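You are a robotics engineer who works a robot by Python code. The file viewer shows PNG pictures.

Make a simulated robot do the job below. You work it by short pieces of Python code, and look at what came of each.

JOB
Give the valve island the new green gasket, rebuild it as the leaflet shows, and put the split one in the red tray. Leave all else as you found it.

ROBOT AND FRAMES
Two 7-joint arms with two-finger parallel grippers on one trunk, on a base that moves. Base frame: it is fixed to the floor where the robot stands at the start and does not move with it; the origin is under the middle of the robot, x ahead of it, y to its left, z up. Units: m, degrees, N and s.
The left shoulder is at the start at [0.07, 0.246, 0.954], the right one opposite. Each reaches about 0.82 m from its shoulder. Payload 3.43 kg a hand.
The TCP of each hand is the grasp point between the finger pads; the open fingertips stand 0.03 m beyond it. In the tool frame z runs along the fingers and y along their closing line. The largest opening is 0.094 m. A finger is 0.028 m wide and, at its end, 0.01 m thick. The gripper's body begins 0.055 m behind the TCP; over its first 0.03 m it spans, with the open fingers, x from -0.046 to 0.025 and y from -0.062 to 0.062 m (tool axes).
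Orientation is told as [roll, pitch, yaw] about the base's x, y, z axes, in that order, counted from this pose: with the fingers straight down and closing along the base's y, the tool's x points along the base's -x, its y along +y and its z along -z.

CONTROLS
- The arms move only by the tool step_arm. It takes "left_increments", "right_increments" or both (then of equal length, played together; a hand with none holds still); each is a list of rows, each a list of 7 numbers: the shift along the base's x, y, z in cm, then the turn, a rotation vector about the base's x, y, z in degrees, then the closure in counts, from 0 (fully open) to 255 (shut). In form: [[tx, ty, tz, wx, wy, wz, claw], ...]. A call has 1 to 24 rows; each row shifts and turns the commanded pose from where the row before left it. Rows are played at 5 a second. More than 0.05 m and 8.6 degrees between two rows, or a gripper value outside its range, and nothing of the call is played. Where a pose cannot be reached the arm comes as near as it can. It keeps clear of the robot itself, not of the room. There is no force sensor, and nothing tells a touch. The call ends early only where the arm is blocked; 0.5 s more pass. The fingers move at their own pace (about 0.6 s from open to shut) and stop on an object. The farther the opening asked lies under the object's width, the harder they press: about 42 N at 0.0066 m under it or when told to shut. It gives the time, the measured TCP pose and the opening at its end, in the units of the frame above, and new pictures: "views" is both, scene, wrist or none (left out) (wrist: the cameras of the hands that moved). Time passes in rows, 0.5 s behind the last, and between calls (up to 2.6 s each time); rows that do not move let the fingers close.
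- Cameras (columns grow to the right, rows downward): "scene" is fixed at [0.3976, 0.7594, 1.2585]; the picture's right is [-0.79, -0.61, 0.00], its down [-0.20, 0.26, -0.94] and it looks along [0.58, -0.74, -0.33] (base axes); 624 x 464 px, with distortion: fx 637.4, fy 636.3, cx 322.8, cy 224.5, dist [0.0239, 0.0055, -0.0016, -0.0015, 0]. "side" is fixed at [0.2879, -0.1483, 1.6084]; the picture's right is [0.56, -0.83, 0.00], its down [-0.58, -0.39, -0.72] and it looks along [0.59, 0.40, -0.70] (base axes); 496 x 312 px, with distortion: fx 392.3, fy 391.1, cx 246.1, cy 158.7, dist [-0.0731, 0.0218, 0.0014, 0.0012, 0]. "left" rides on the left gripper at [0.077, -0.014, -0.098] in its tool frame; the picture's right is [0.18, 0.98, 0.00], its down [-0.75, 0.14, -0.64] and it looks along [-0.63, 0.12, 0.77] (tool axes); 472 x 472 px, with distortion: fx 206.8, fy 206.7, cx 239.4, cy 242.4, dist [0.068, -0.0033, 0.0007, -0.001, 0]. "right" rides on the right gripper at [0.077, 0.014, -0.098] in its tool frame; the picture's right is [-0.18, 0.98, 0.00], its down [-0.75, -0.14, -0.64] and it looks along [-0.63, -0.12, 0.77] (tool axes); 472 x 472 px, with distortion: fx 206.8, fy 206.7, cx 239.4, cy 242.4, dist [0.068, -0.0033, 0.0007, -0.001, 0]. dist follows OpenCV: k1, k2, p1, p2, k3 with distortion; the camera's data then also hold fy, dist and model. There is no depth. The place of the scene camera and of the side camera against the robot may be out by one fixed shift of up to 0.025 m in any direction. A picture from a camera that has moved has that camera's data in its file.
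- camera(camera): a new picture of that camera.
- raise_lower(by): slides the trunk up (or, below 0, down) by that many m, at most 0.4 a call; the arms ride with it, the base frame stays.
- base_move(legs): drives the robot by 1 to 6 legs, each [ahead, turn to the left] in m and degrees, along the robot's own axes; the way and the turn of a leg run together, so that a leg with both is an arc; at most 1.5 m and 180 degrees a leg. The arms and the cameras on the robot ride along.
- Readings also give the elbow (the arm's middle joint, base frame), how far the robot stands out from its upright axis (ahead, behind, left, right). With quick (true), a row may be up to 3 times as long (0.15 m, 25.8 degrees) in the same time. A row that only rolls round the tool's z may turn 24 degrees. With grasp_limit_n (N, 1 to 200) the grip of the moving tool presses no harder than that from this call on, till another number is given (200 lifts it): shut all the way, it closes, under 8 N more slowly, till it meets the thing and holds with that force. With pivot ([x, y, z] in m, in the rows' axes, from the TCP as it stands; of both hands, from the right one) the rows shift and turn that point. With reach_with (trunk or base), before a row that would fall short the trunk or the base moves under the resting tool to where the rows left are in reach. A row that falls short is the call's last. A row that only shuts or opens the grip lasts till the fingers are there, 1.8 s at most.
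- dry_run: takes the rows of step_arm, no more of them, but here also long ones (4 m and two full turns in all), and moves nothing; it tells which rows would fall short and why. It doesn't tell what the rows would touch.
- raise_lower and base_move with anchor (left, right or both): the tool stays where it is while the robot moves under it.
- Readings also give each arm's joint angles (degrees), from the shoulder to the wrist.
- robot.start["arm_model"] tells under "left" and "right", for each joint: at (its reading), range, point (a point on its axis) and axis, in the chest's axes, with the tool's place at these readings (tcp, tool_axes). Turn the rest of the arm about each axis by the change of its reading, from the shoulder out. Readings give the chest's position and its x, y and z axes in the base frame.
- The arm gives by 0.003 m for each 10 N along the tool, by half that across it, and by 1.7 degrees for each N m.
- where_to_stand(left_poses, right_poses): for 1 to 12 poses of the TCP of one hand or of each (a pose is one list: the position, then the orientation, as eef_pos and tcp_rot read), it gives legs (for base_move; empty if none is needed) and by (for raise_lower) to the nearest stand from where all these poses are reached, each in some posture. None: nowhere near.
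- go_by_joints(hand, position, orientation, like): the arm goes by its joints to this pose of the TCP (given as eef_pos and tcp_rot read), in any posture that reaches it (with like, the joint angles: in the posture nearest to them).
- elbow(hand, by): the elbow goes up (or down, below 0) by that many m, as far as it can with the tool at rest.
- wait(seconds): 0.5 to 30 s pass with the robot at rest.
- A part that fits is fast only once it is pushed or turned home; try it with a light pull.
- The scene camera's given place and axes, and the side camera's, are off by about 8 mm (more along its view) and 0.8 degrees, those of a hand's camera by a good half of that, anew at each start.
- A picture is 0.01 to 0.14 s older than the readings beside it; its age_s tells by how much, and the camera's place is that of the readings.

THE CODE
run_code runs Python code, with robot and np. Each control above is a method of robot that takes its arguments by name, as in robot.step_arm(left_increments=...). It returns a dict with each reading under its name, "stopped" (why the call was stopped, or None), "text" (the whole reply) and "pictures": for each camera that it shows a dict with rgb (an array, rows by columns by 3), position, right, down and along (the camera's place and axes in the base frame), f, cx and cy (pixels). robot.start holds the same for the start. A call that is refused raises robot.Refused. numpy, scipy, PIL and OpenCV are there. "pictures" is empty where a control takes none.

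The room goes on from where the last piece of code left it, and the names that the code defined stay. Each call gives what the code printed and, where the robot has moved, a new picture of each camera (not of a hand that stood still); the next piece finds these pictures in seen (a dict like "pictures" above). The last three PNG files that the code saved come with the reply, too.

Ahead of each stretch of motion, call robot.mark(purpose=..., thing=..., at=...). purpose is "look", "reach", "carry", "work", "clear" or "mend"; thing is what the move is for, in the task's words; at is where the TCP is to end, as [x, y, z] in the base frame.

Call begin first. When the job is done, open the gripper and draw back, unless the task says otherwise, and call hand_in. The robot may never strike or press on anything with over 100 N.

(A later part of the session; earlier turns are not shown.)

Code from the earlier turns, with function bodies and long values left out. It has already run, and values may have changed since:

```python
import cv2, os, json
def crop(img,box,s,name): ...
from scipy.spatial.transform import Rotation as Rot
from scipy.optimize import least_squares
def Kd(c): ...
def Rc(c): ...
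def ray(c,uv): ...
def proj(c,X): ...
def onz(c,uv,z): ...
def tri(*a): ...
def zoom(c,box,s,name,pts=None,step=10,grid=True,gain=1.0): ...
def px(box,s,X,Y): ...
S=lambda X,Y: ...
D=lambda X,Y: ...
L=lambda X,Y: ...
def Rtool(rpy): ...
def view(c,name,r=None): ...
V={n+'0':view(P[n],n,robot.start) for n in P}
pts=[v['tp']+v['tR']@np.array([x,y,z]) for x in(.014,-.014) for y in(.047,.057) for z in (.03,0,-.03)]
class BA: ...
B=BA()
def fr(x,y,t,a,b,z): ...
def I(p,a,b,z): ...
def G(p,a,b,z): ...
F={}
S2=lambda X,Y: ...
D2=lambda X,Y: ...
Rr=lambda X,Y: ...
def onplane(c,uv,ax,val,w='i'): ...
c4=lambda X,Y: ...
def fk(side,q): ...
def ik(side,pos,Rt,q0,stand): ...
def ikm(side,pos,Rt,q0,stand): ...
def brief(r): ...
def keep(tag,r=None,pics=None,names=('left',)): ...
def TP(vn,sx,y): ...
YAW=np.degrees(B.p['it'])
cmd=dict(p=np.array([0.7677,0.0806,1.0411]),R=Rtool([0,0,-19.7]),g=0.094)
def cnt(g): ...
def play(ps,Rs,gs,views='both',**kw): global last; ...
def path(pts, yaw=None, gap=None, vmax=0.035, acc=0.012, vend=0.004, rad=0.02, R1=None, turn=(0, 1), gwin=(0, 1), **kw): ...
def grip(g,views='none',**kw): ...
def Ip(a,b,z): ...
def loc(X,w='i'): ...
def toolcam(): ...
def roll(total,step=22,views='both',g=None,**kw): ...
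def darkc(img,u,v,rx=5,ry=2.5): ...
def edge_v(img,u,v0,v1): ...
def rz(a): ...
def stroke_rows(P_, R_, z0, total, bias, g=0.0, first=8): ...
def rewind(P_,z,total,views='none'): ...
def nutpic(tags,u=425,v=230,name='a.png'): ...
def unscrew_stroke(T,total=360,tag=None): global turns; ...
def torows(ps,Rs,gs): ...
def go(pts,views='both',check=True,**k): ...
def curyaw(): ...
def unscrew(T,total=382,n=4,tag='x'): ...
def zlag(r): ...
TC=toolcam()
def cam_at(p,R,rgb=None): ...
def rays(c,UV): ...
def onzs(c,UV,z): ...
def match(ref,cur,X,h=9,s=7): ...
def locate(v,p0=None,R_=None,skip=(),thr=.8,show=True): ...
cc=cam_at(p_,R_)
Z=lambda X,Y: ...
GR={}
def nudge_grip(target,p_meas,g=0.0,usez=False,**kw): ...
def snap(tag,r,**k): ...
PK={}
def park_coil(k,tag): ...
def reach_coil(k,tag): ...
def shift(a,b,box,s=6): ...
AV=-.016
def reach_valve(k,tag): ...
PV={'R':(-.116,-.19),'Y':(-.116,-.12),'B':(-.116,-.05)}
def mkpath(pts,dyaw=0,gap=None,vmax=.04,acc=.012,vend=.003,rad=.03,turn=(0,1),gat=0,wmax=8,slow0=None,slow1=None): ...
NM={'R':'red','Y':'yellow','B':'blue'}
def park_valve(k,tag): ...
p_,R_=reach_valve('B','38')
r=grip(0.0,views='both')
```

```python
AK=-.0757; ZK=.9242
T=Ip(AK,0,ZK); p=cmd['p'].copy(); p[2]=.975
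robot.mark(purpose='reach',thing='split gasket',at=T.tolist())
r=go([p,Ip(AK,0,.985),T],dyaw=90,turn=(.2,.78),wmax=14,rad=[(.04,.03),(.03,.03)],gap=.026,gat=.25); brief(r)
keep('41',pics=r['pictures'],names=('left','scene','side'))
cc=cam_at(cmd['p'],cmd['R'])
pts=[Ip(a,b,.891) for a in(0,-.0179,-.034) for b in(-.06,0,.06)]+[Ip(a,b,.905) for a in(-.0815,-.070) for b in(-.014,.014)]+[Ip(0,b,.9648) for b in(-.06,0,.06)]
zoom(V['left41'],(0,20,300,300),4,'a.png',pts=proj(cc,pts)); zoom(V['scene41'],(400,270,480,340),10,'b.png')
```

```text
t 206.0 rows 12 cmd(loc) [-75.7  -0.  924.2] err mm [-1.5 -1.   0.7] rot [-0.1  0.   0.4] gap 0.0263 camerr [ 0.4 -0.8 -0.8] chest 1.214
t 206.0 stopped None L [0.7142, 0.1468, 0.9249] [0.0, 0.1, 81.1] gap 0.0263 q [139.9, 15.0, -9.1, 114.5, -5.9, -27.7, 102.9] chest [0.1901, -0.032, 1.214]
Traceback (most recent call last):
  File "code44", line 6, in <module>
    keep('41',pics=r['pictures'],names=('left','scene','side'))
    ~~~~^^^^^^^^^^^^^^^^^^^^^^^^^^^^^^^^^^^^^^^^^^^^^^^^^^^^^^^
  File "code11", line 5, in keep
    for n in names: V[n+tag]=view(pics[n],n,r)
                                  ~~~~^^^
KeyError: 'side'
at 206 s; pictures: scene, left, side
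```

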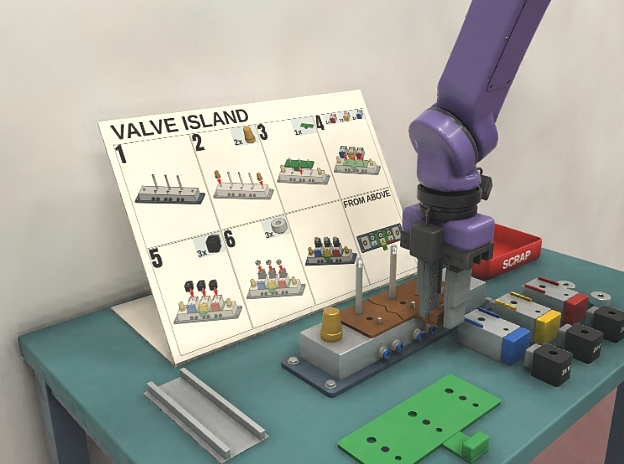

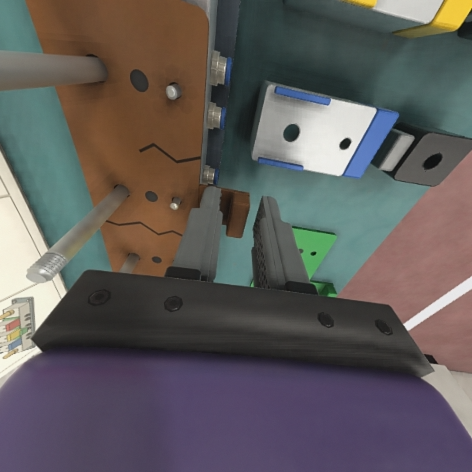

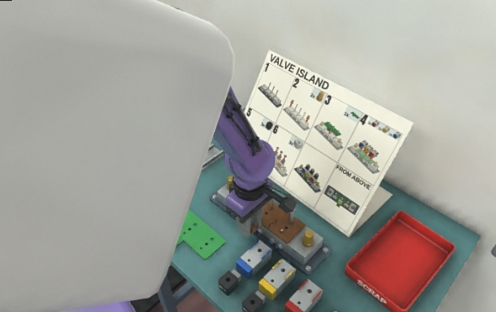

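```python
cc=cam_at(cmd['p'],cmd['R'])
pts=[Ip(a,b,.891) for a in(0,-.0179,-.034) for b in(-.06,0,.06)]+[Ip(a,b,.905) for a in(-.0815,-.070) for b in(-.014,.014)]+[Ip(0,b,.9648) for b in(-.06,0,.06)]
zoom(V['left41'],(0,20,300,300),4,'a.png',pts=proj(cc,pts)); zoom(V['left41'],(190,170,290,260),10,'b.png',pts=proj(cc,pts)); zoom(V['scene41'],(400,270,480,340),10,'c.png')
```

```text
at 206 s; pictures: a.png, b.png, c.png
```

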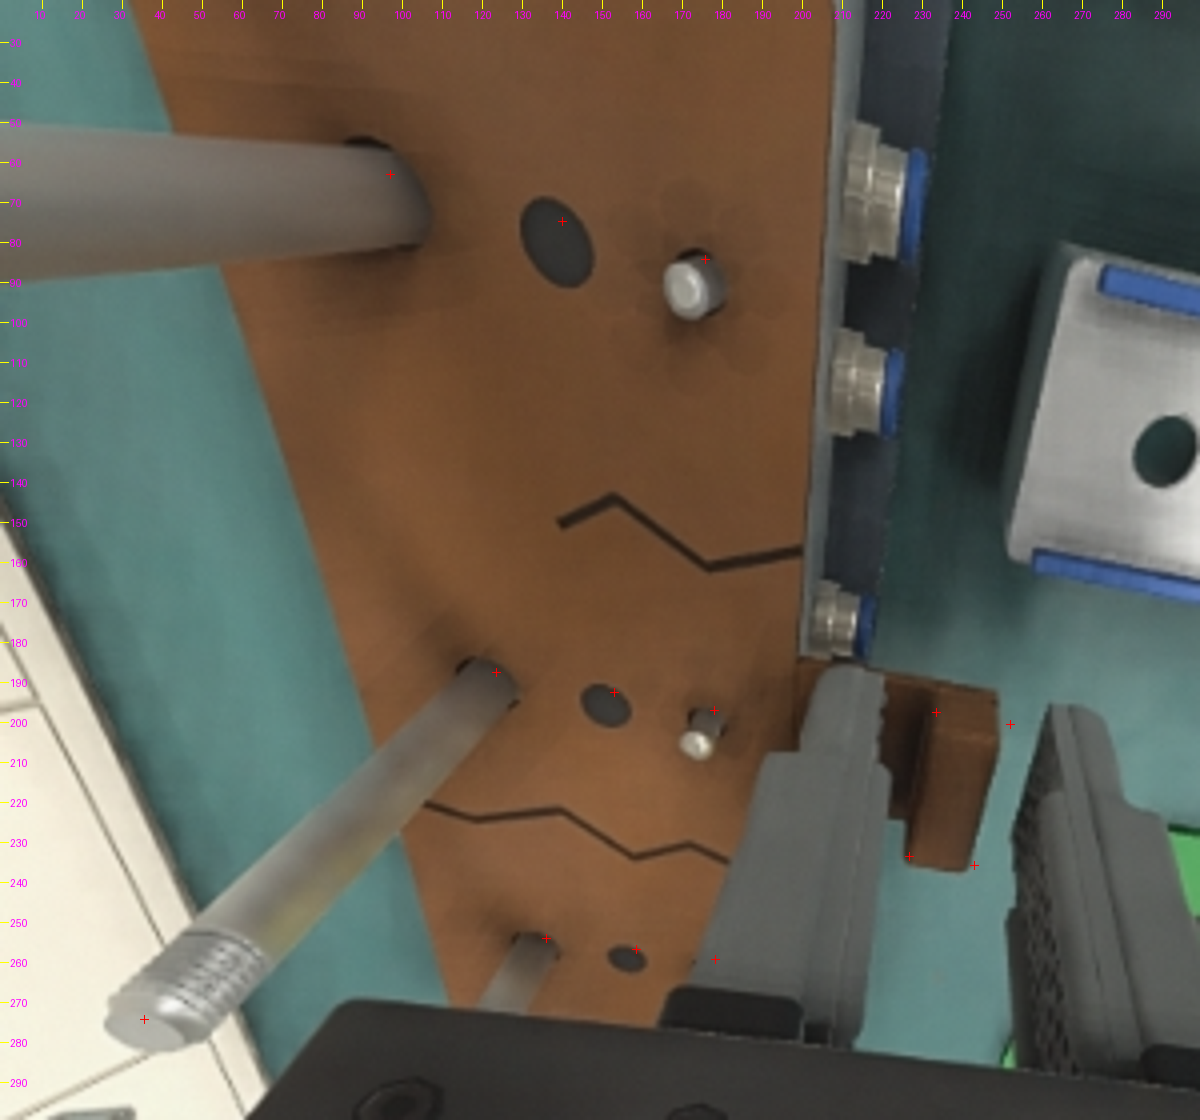

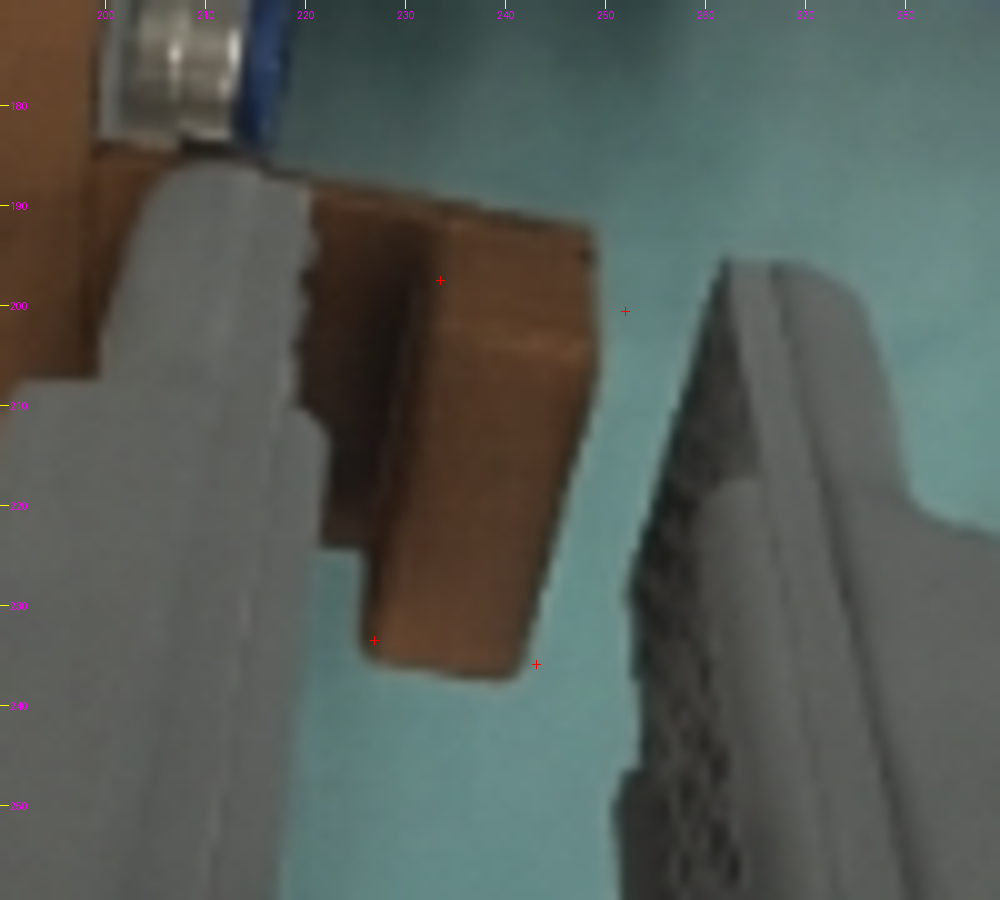

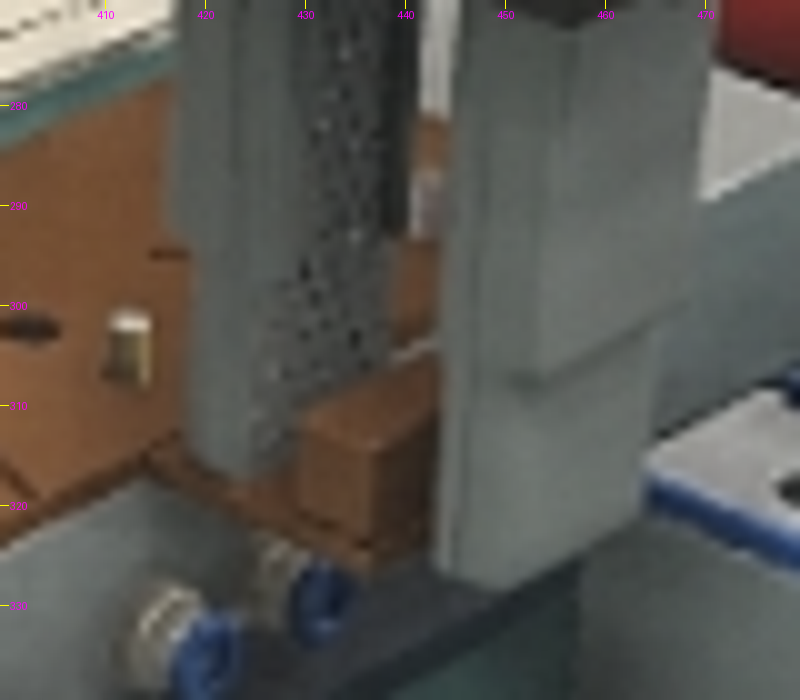

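```python
def pnp(XX,UU,p0=None,R_=None,sig=.4,sp=.002,sr=.2,show=True):
    p0=cmd['p'] if p0 is None else p0; R_=cmd['R'] if R_ is None else R_; XX=np.array(XX);UU=np.array(UU); sig=np.broadcast_to(np.array(sig,float).reshape(-1,1),UU.shape)
    def f(x): return np.r_[((proj(cam_at(p0+x[:3],Rot.from_rotvec(x[3:]).as_matrix()@R_),XX)-UU)/sig).ravel(),x[:3]/sp,x[3:]/np.radians(sr)]
    r=least_squares(f,np.zeros(6),loss='soft_l1',f_scale=1.5,x_scale=.001); x=r.x; p=p0+x[:3]; R=Rot.from_rotvec(x[3:]).as_matrix()@R_
    if show: print('  at',(loc(p)*1000).round(1),'off',((loc(p)-loc(p0))*1000).round(1),'sd',(np.sqrt(np.diag(np.linalg.inv(r.jac.T@r.jac)))[:3]*1000).round(1),'rot',np.degrees(x[3:]).round(2),'res',(r.fun[:-6].reshape(-1,2)*sig).round(1).tolist())
    return p,R
def blob(img,u,v,rad,dark=True,ch=None):
    # centre of a blob by its half-level outline
    s=6; h=int(rad+3); im=img.astype(np.float32); g=im.mean(2) if ch is None else im@np.array(ch,np.float32)
    Wn=cv2.getRectSubPix(g,(2*h+1,2*h+1),(float(u),float(v))); up=cv2.resize(Wn,None,fx=s,fy=s,interpolation=cv2.INTER_CUBIC)
    if dark: up=-up
    yy,xx=np.mgrid[:up.shape[0],:up.shape[1]]; X=(xx+.5)/s-.5-h; Y=(yy+.5)/s-.5-h; rr=np.hypot(X,Y)
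    th=(np.median(up[rr<max(1.2,rad*.3)])+np.median(up[(rr>rad)&(rr<rad+2)]))/2
    n,lab=cv2.connectedComponents(((up>th)&(rr<rad+1)).astype(np.uint8)); l=lab[up.shape[0]//2,up.shape[1]//2]
    if l==0: return np.array([np.nan,np.nan])
    m=(lab==l).astype(np.uint8); cs,_=cv2.findContours(m,cv2.RETR_EXTERNAL,cv2.CHAIN_APPROX_NONE); m=np.zeros_like(m); cv2.fillPoly(m,[cv2.convexHull(cs[0])],1); m=m>0
    return np.array([X[m].mean()+u,Y[m].mean()+v])
Z=lambda X,Y:px((0,20),4,X,Y); img=V['left41']['rgb']; RB=[1,0,-1]
ports=[blob(img,*Z(557,242),13,ch=RB),blob(img,*Z(606,705),7.5,ch=RB),blob(img,*Z(627,959),6,ch=RB)]; print(ports)
XX=[Ip(-.0179,b,.891) for b in(-.06,0,.06)]+[Ip(0,0,.9648)]+[Ip(0,0,.891),Ip(0,-.06,.891)]
p_,R_=pnp(XX,ports+[Z(146,1026),Z(487,684),Z(388,193)],sig=[.3,.3,.3,.6,1,1.5])
cc=cam_at(p_,R_); Z2=lambda X,Y:px((190,170),10,X,Y)
print([loc(onz(cc,Z2(*q),.905))*1000 for q in((440,335),(600,352),(360,657),(522,685))])
print('pins',[[loc(onz(cc,Z(*q),z))*1000 for q in((686,289),(695,745))] for z in(.897,.899)])
```

```text
[array([138.7597,  80.1939]), array([150.986 , 195.9233]), array([156.256 , 259.3196])]
  at [-76.8  -2.2 924.8] off [-1.1 -2.2  0.6] sd [0.3 0.3 0.5] rot [-0.39  0.52  0.23] res [[-0.1, 0.2], [0.2, -0.7], [0.5, -0.5], [-1.2, 0.9], [0.7, -0.2], [-0.1, 1.0]]
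[array([-71.8693, -12.2885, 905.    ]), array([-81.9339, -12.9489, 905.    ]), array([-70.6261,  13.6215, 905.    ]), array([-82.2888,  14.0234, 905.    ])]
pins [[array([-33.9606, -59.6696, 897.    ]), array([-33.4632,   1.5806, 897.    ])], [array([-34.4255, -59.9143, 899.    ]), array([-33.9361,   0.3427, 899.    ])]]
at 206 s; pictures: none, as the robot has not moved
```

```python
r=nudge_grip(Ip(-.0765,0,0),p_,grasp_limit_n=40)
keep('42',pics=r['pictures'],names=('left','scene'))
robot.mark(purpose='carry',thing='split gasket',at=Ip(.10,-.252,.889).tolist())
r=go([cmd['p']+[0,0,.02]],vmax=.007,acc=.005)
keep('43',pics=r['pictures'],names=('left','scene'))
def gports(img,q=((138.8,78),(151,194),(156.3,258))): return np.array([blob(img,*u,r_,ch=RB) for u,r_ in zip(q,(13,7.5,6))])
print(gports(V['left42']['rgb']),gports(V['left43']['rgb']))
zoom(V['left43'],(0,20,300,300),4,'a.png'); zoom(V['scene43'],(335,225,505,350),7,'b.png')
```

```text
t 206.7 rows 2 cmd(loc) [-75.4   2.2 924.2] err mm [-1.7 -1.  -0.8] rot [-0.2 -0.1  0.3] gap 0.0110 camerr [-0.6 -1.2 -1.1] chest 1.214
t 208.0 rows 4 cmd(loc) [-75.4   2.2 944.2] err mm [-1.  -1.6 -2.3] rot [-0.2  0.5  0.3] gap 0.0110 camerr [ 0.9 -0.9 -3.6] chest 1.215
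[[138.7017  78.5083]
 [151.1297 195.2443]
 [156.5077 259.0054]] [[138.6061  78.8604]
 [151.2423 195.331 ]
 [156.7885 259.0889]]
at 208 s; pictures: scene, left, side, a.png, b.png
```

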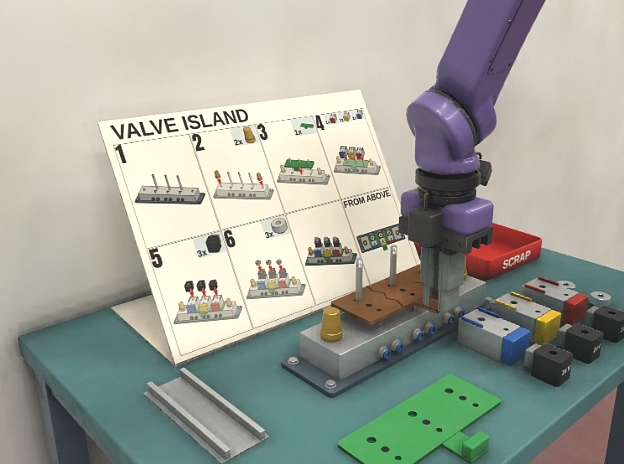

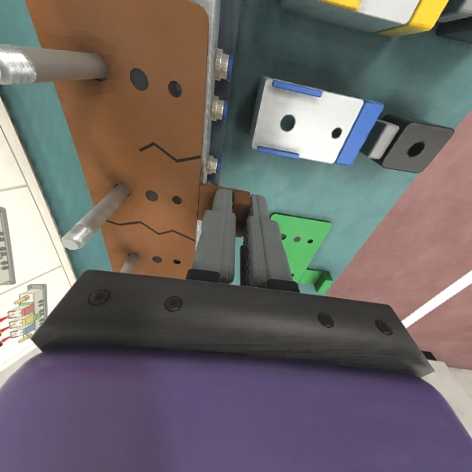

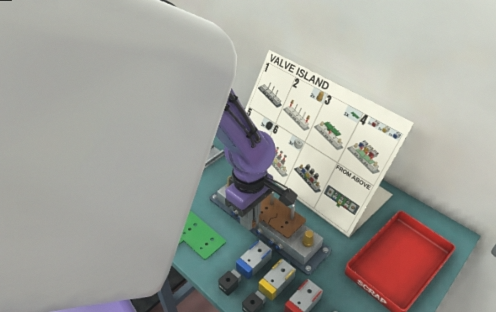

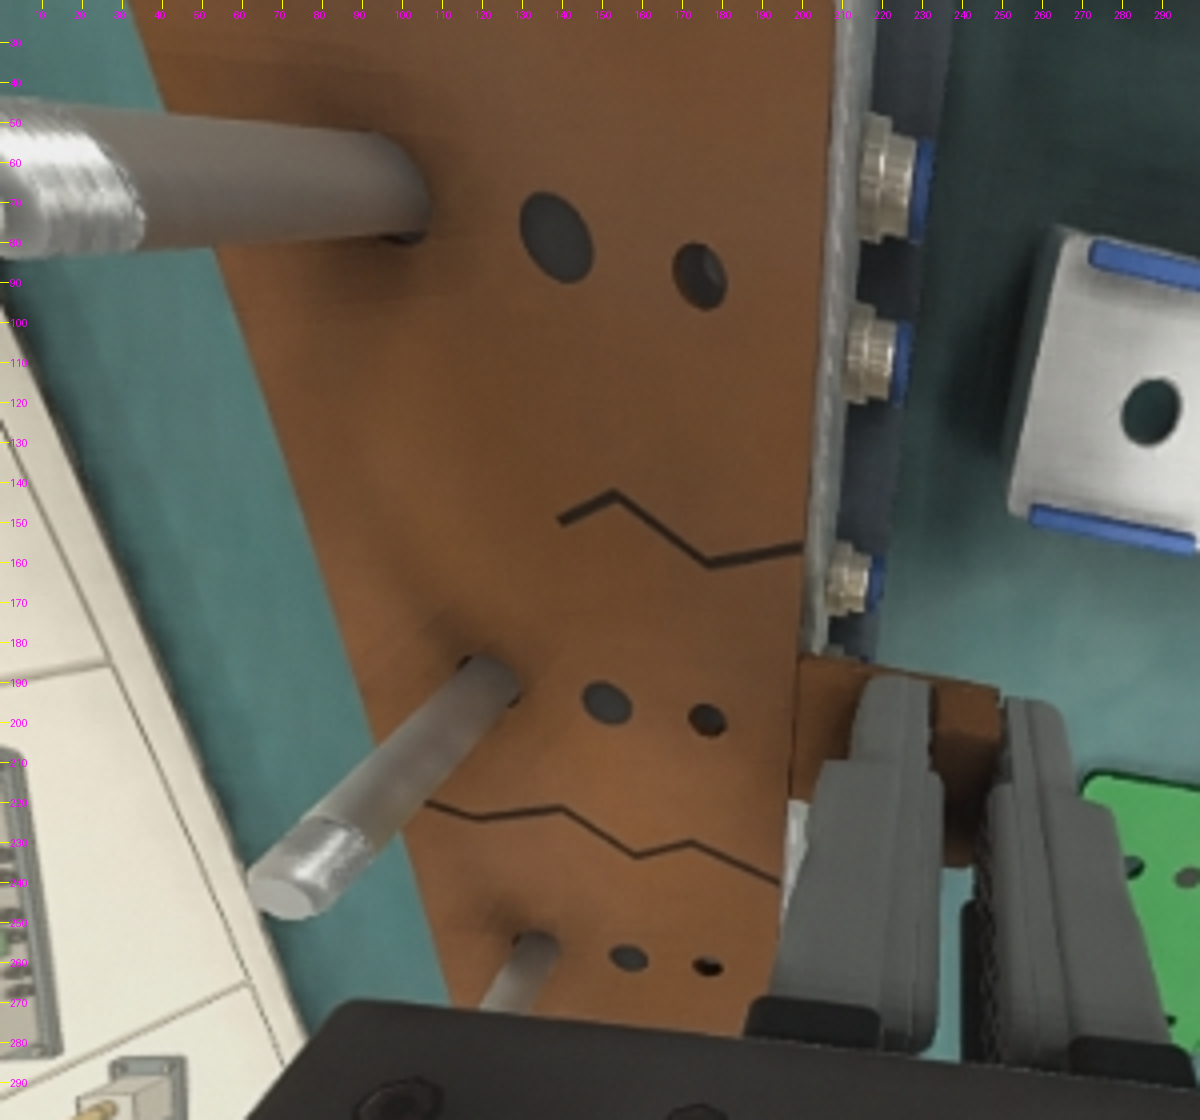

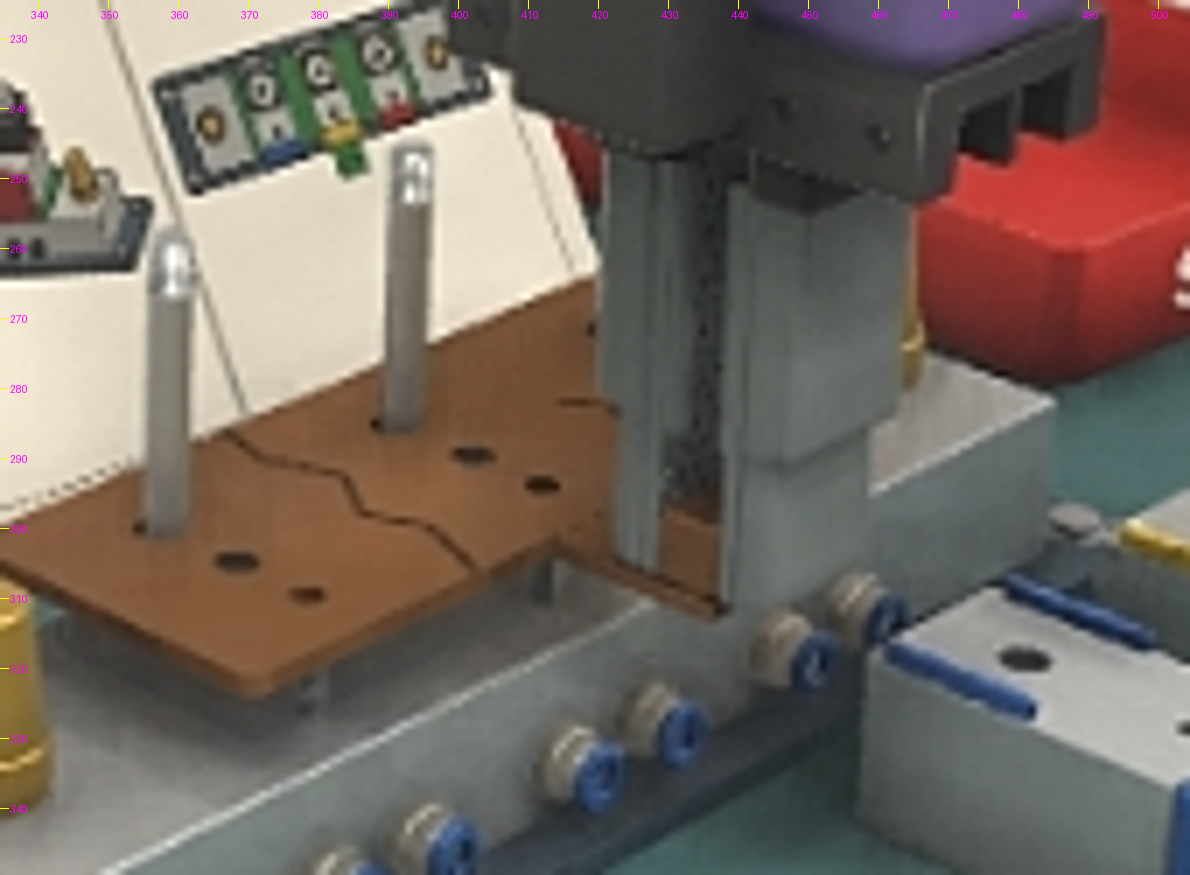

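```python
r=go([Ip(-.0754,.0014,.952),Ip(-.0754,.0014,1.007)],vmax=.011,acc=.006,rad=.002)
keep('44',pics=r['pictures'],names=('left','scene'))
print(gports(V['left44']['rgb']))
zoom(V['left44'],(0,0,300,300),4,'a.png'); zoom(V['scene44'],(325,205,495,330),7,'b.png')
```

```text
t 210.1 rows 8 cmd(loc) [ -75.4    1.4 1007. ] err mm [-0.8  0.6 -1.3] rot [-0.2  0.1  0.4] gap 0.0110 camerr [-0.7  1.4 -2.3] chest 1.214
[[138.6594  78.9932]
 [151.387  195.3984]
 [156.8817 259.0429]]
at 210 s; pictures: scene, left, side, a.png, b.png
```

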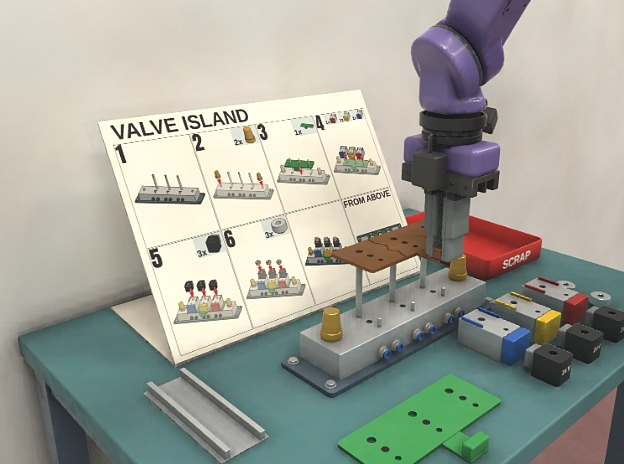

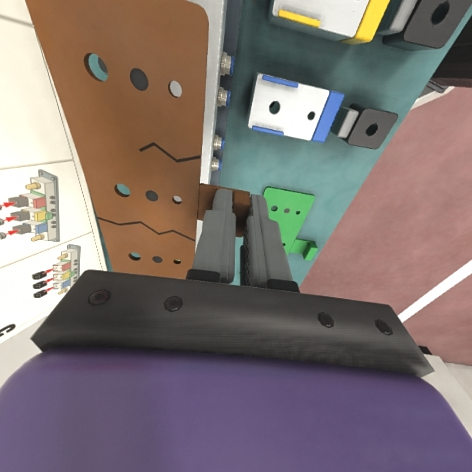

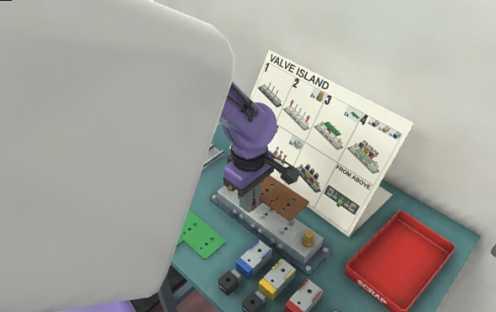

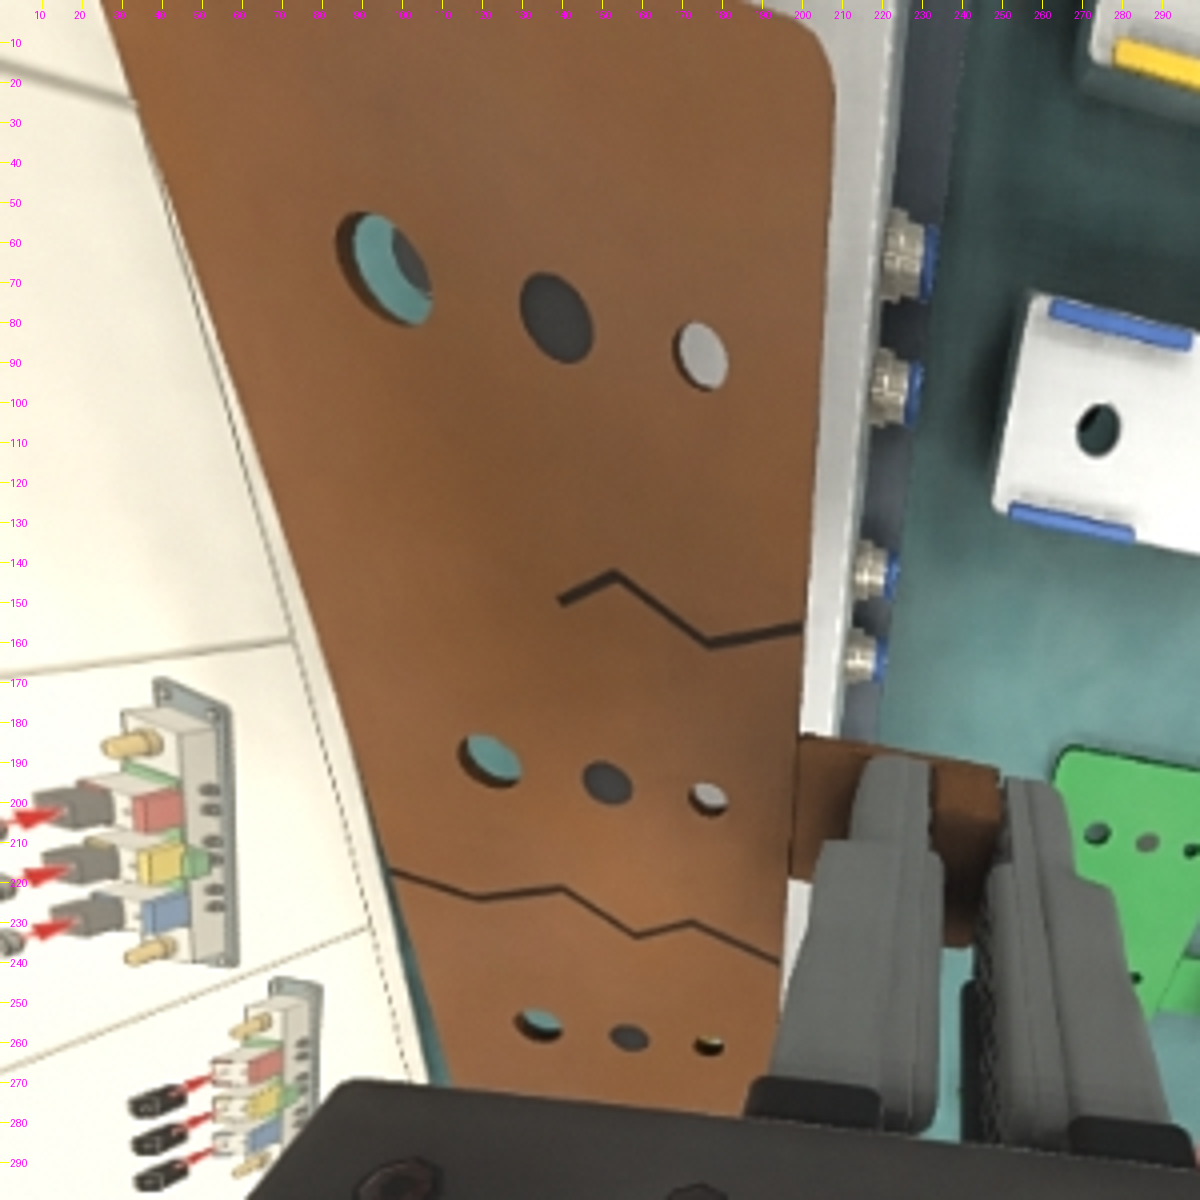

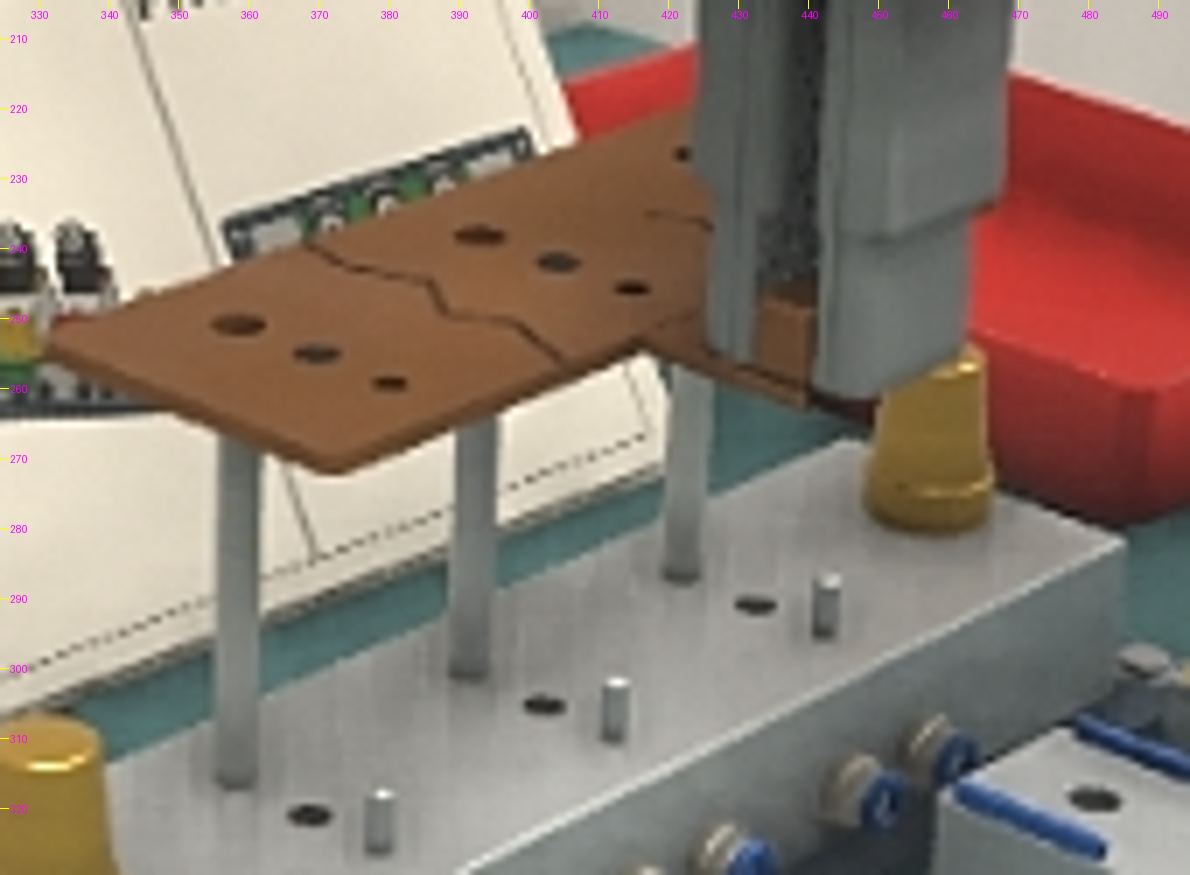

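```python
TY=-11.9; TT=Ip(.101,-.254,.8888); Rt=Rtool([0,0,TY])
foot=[TT+Rt@np.array([x,y,.0373]) for x,y in[(.088,-.095),(-.088,-.095),(.088,-.028),(-.088,-.028),(.014,.022),(-.014,.022)]]
rim=[f+[0,0,.033] for f in foot]
zoom(V['side0'],(335,200,465,312),8,'a.png',pts=proj(B.cam(V['side0']),rim))
zoom(V['right1'],(280,110,380,230),8,'b.png',pts=proj(B.cam(V['right1']),rim))
```

```text
at 210 s; pictures: a.png, b.png
```

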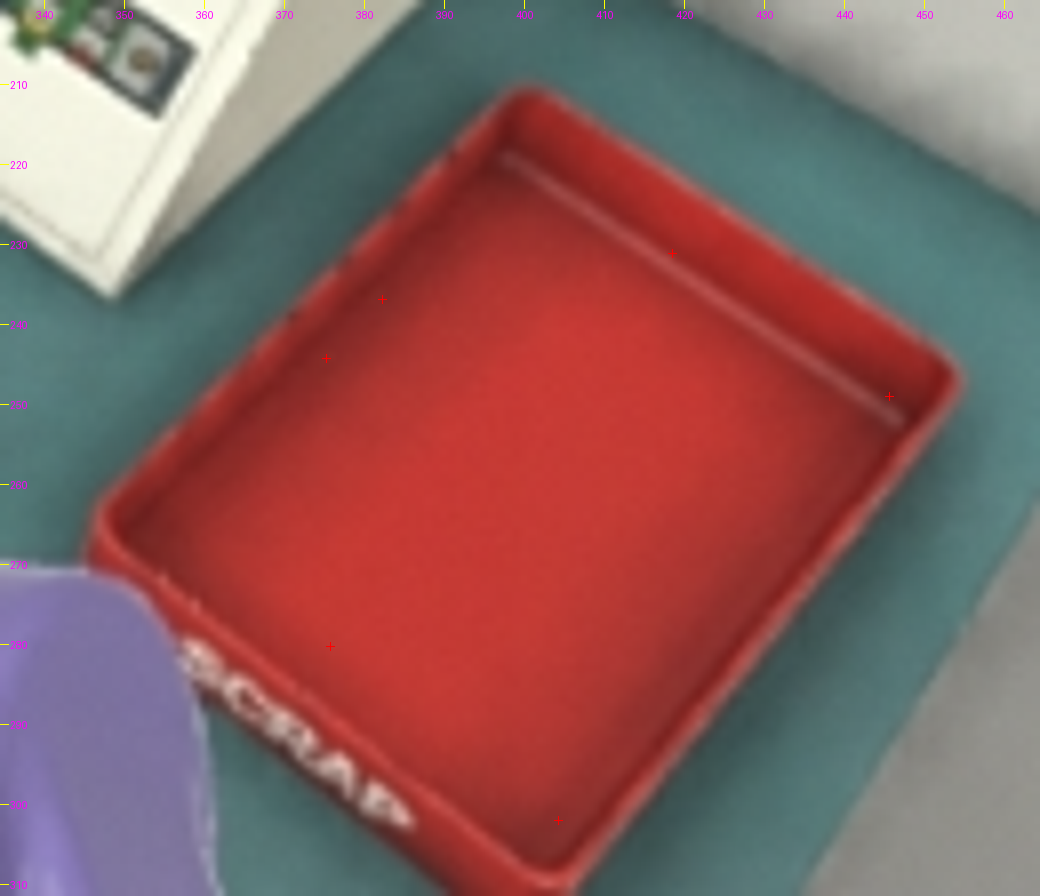

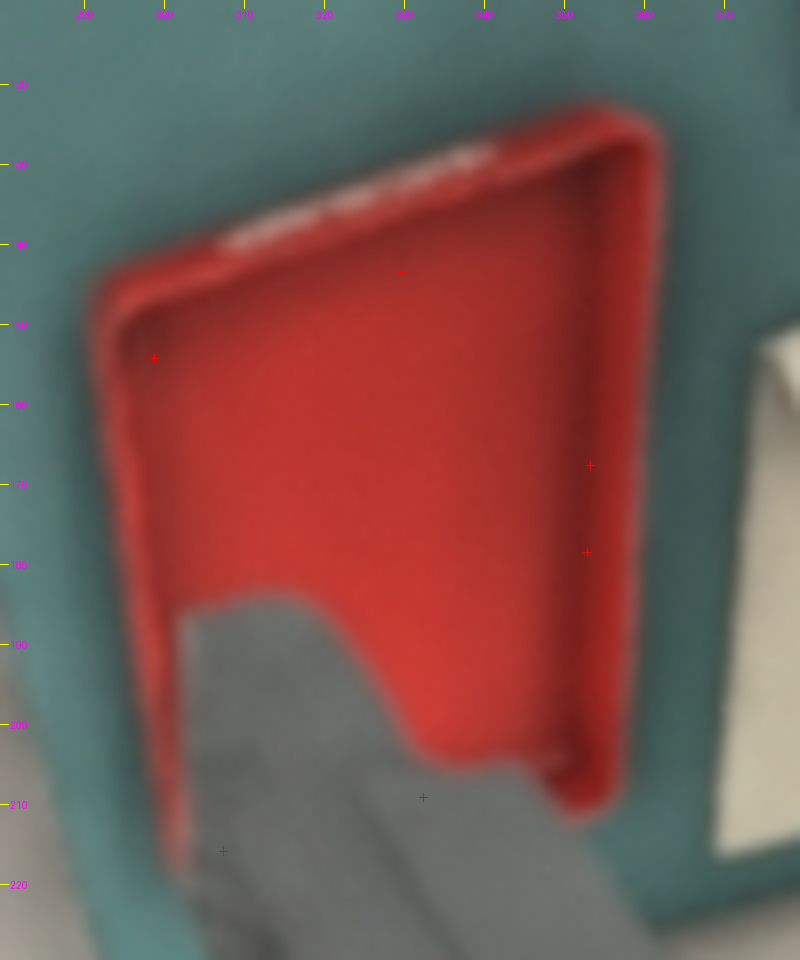

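```python
TT=Ip(.100,-.2525,.8888)
robot.mark(purpose='carry',thing='split gasket',at=TT.tolist())
r=go([Ip(-.0754,.0014,1.03),Ip(-.04,-.24,1.02),Ip(.100,-.2525,.985),TT],dyaw=TY-curyaw(),turn=(.1,.66),wmax=8,rad=[(.012,.04),.07,(.05,.04)],vmax=.035); brief(r)
keep('45',pics=r['pictures'],names=('left','scene'))
print(gports(V['left45']['rgb']))
```

```text
t 215.0 rows 22 cmd(loc) [ 100.  -252.5  888.8] err mm [-2.2 -1.7 -0.8] rot [-0.  -0.1  0.5] gap 0.0110 camerr [-2.4 -1.9 -0.9] chest 1.215
t 215.0 stopped None L [0.8462, -0.1314, 0.888] [0.0, -0.1, -11.4] gap 0.011 q [95.4, -1.3, 29.2, 39.1, -13.2, -72.6, 50.1] chest [0.1925, -0.0321, 1.2149]
[[138.4609  79.22  ]
 [151.434  195.545 ]
 [157.0326 259.0257]]
at 215 s; pictures: scene, left, side
```

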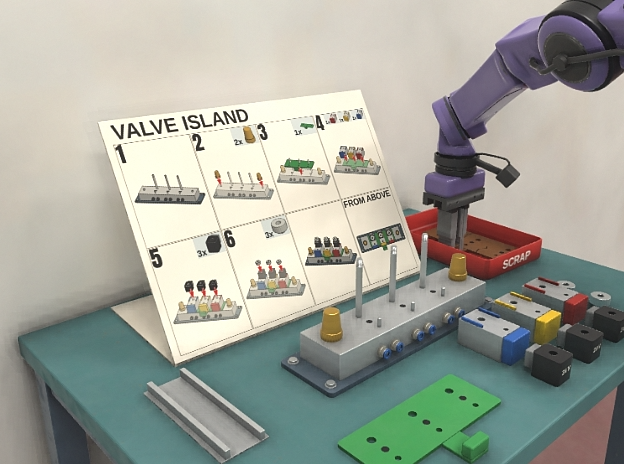

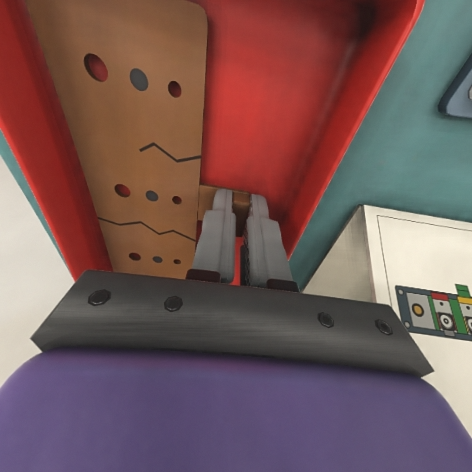

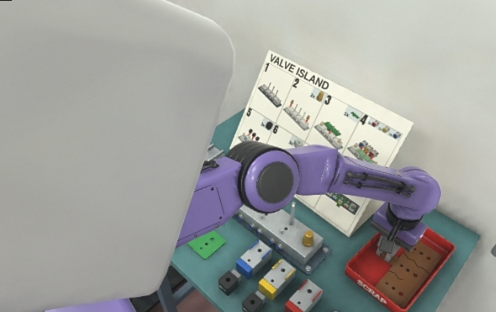

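```python
robot.mark(purpose='clear',thing='split gasket',at=TT.tolist())
r=grip(.022)
T=G(B.p,-.0765,0,.8868); print(loc(T))
robot.mark(purpose='reach',thing='new green gasket',at=T.tolist())
Th=T.copy(); Th[2]=1.0
r=go([Ip(.100,-.2525,1.01),Ip(-.10,-.17,1.03),Th,T],dyaw=np.degrees(B.p['gt'])+90+.3-curyaw(),turn=(.2,.85),wmax=8,rad=[(.05,.05),.09,(.08,.06)],gap=.026,gat=.2,vmax=.046); brief(r)
keep('46',pics=r['pictures'],names=('left','scene'))
cc=cam_at(cmd['p'],cmd['R'])
pts=[F['g_%s%d'%(c,i)](B.p) for c in 'RML' for i in(1,2,3)]
zoom(V['left46'],(0,0,300,300),4,'a.png',pts=proj(cc,pts))
```

```text
t 215.6 rows 1 cmd(loc) [ 100.  -252.5  888.8] err mm [-3.5 -1.6 -0.8] rot [0.  0.  0.5] gap 0.0221 chest 1.215
[-0.2139  0.1206  0.8868]
t 220.4 rows 22 cmd(loc) [-213.9  120.6  886.8] err mm [-1.  -1.6 -2.7] rot [ 0.1 -0.   0.4] gap 0.0261 camerr [-0.  -0.3 -3.5] chest 1.213
t 220.4 stopped None L [0.5978, 0.2875, 0.8841] [0.0, -0.1, 81.0] gap 0.0261 q [146.9, 29.2, -34.3, 131.5, -16.4, -6.7, 76.3] chest [0.1903, -0.0326, 1.2134]
at 220 s; pictures: scene, left, side, a.png
```

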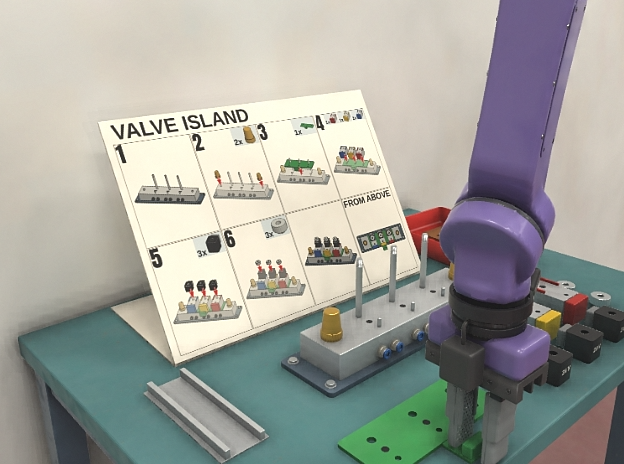

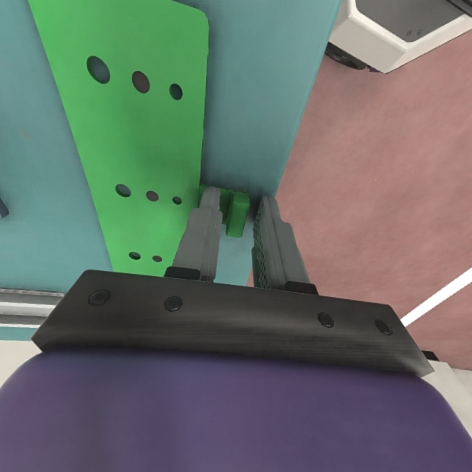

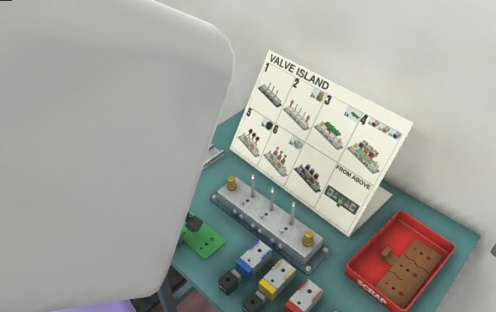

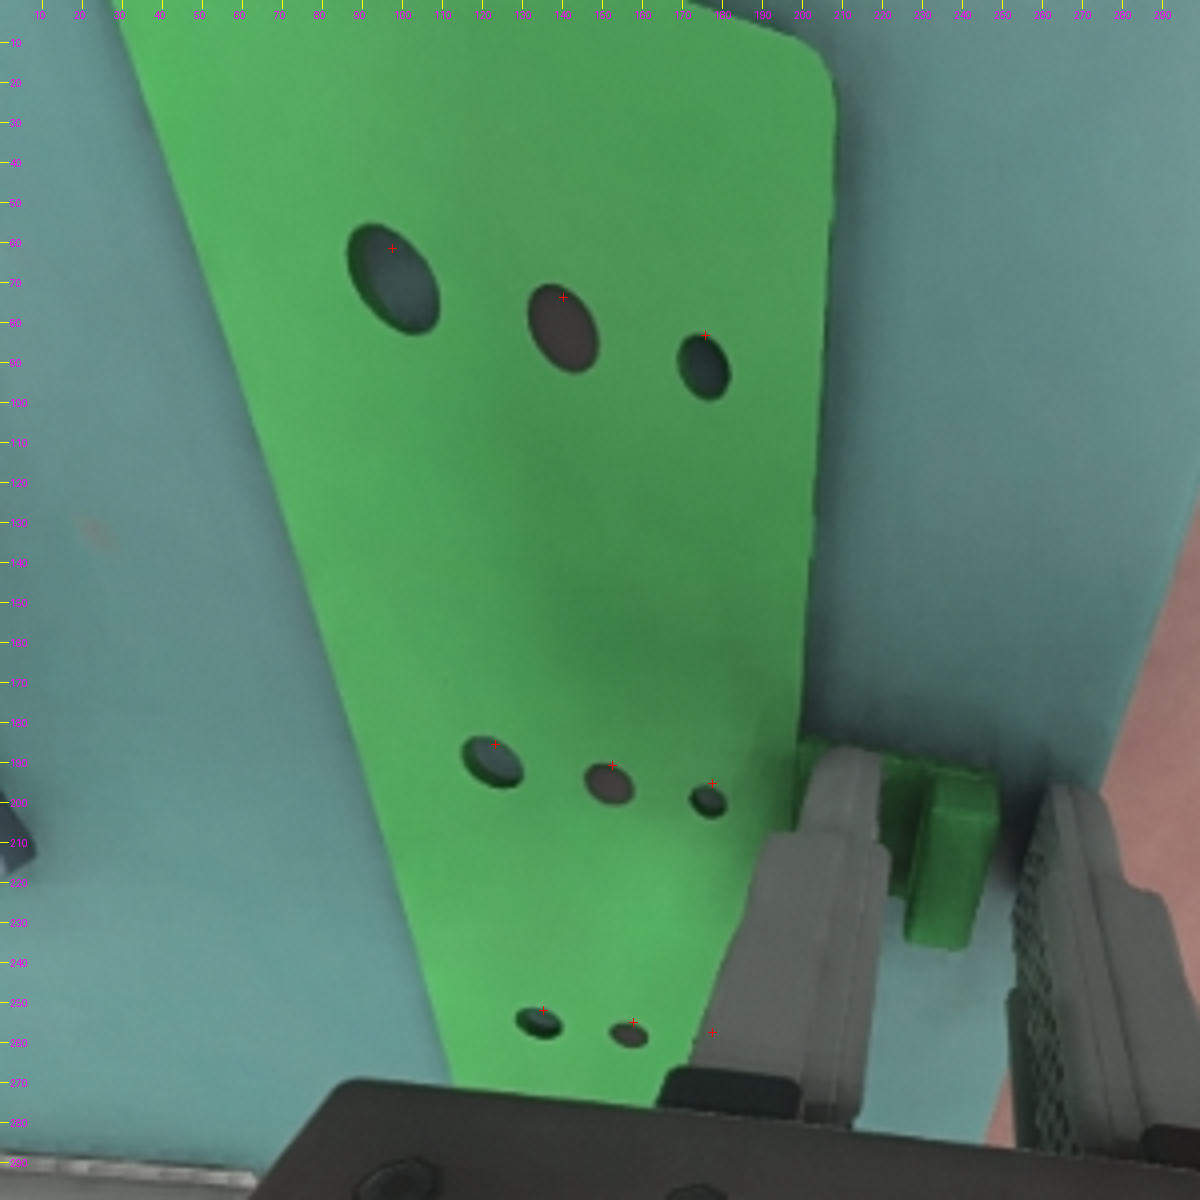

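```python
GH=[(a,b) for b in(-.06,0,.06) for a in(0,-.018,-.034)]
GQ=[(96,67),(139,79),(175,88),(122,190),(151.5,195.5),(176.5,199),(134.5,255.5),(157,259),(177,261)]; GRAD=[17,13,10,9.5,7.5,6,7,6,4.6]
def gholes(img,ch,off=(0,0),n=9): return np.array([blob(img,q[0]+off[0],q[1]+off[1],r_,ch=ch) for q,r_ in zip(GQ[:n],GRAD)])
def gpose(UU,show=True,level=.5):
    # gasket top plane in the tool frame: middle stud hole at t, axes a,b
    M0=np.array([[0,-1,0],[-1,0,0],[0,0,-1.]]); ok=~np.isnan(UU[:,0]); X=np.array([[a,b,0] for a,b in GH[:len(UU)]])[ok]
    def f(x): return np.r_[((proj(TC,x[:3]+X@(Rot.from_rotvec(x[3:]).as_matrix()@M0).T)-UU[ok])/.3).ravel(),x[3:5]/np.radians(level)]
    r=least_squares(f,[0,-.076,.033,0,0,0],x_scale=.001); x=r.x
    if show: print('  hole M in tool',(x[:3]*1000).round(2),'rot',np.degrees(x[3:]).round(2),'res',np.abs(r.fun[:-2]*.3).max().round(2))
    return x[:3],Rot.from_rotvec(x[3:]).as_matrix()@M0
GG=[-.5,1,-.5]
Uo=gholes(V['left44']['rgb'],RB); print(Uo); to,Ro=gpose(Uo); gpose(Uo,level=5)
Un=gholes(V['left46']['rgb'],GG,(1,1),8); print(Un); tn,Rn=gpose(Un); gpose(Un,level=5)
```

```text
[[ 96.8447  66.7742]
 [138.6714  78.9961]
 [174.8006  88.4834]
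 [122.6762 189.3096]
 [151.3885 195.396 ]
 [176.7957 199.2186]
 [134.7599 255.5824]
 [156.8717 259.0357]
 [177.0472 261.4319]]
  hole M in tool [ -1.4  -76.51  32.74] rot [-0.62 -0.24  0.25] res 0.6
  hole M in tool [ -1.39 -76.49  32.85] rot [-1.2  -0.23  0.24] res 0.54
[[ 98.335   69.3391]
 [140.3324  81.65  ]
 [175.7734  91.2597]
 [123.0298 190.0505]
 [151.8932 195.6205]
 [176.8883 199.748 ]
 [134.557  255.278 ]
 [156.8303 258.3368]]
  hole M in tool [ -2.19 -76.72  33.6 ] rot [-0.08  0.14  0.7 ] res 0.33
  hole M in tool [ -2.18 -76.7   33.6 ] rot [-0.19  0.17  0.71] res 0.32
at 220 s; pictures: none, as the robot has not moved
```

```python
r=grip(0.0,views='wrist'); keep('47',pics=r['pictures'])
tn,Rn=gpose(gholes(V['left47']['rgb'],GG,(1,1),9))
dyaw_g=np.degrees(Rot.from_matrix(Rn@np.array([[0,-1,0],[-1,0,0],[0,0,-1.]]).T).as_rotvec()[2])
yw=YAW+90+dyaw_g-.3; Rt=Rtool([0,0,yw]); print('yaw',yw)
T=Ip(0,0,0)-Rt@tn; T[2]=1.006; print(loc(T))
robot.mark(purpose='carry',thing='new green gasket',at=[*T[:2],.925])
p=cmd['p'].copy(); p[2]=1.02; Th=T.copy(); Th[2]=1.035
r=go([p,Th,T],dyaw=yw-curyaw(),rad=[(.07,.06),(.04,.02)],vmax=.03); brief(r)
keep('48',pics=r['pictures'],names=('left','scene'))
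tn,Rn=gpose(gholes(V['left48']['rgb'],GG,(1,1),9))
zoom(V['left48'],(0,0,300,300),4,'a.png'); zoom(V['scene48'],(325,205,495,330),7,'b.png')
```

```text
t 221.0 rows 1 cmd(loc) [-213.9  120.6  886.8] err mm [-1.4 -2.1 -2.7] rot [ 0.1 -0.1  0.4] gap 0.0113 camerr [-0.5 -0.8 -3.5] chest 1.213
  hole M in tool [ -2.45 -76.49  33.  ] rot [-0.05  0.16  0.63] res 0.32
yaw 81.05181906602512
[-0.0765 -0.0029  1.006 ]
t 224.4 rows 14 cmd(loc) [ -76.5   -2.9 1006. ] err mm [-1.  -2.3 -2. ] rot [0.  0.  0.3] gap 0.0112 camerr [-0.6 -0.6 -2.8] chest 1.214
t 224.4 stopped None L [0.7134, 0.1428, 1.004] [0.0, 0.0, 81.4] gap 0.0112 q [152.3, 5.3, -13.7, 117.9, 13.3, -39.4, 93.9] chest [0.1909, -0.0326, 1.2141]
  hole M in tool [ -2.83 -76.45  33.04] rot [-0.03  0.06  0.28] res 0.46
at 224 s; pictures: scene, left, side, a.png, b.png
```

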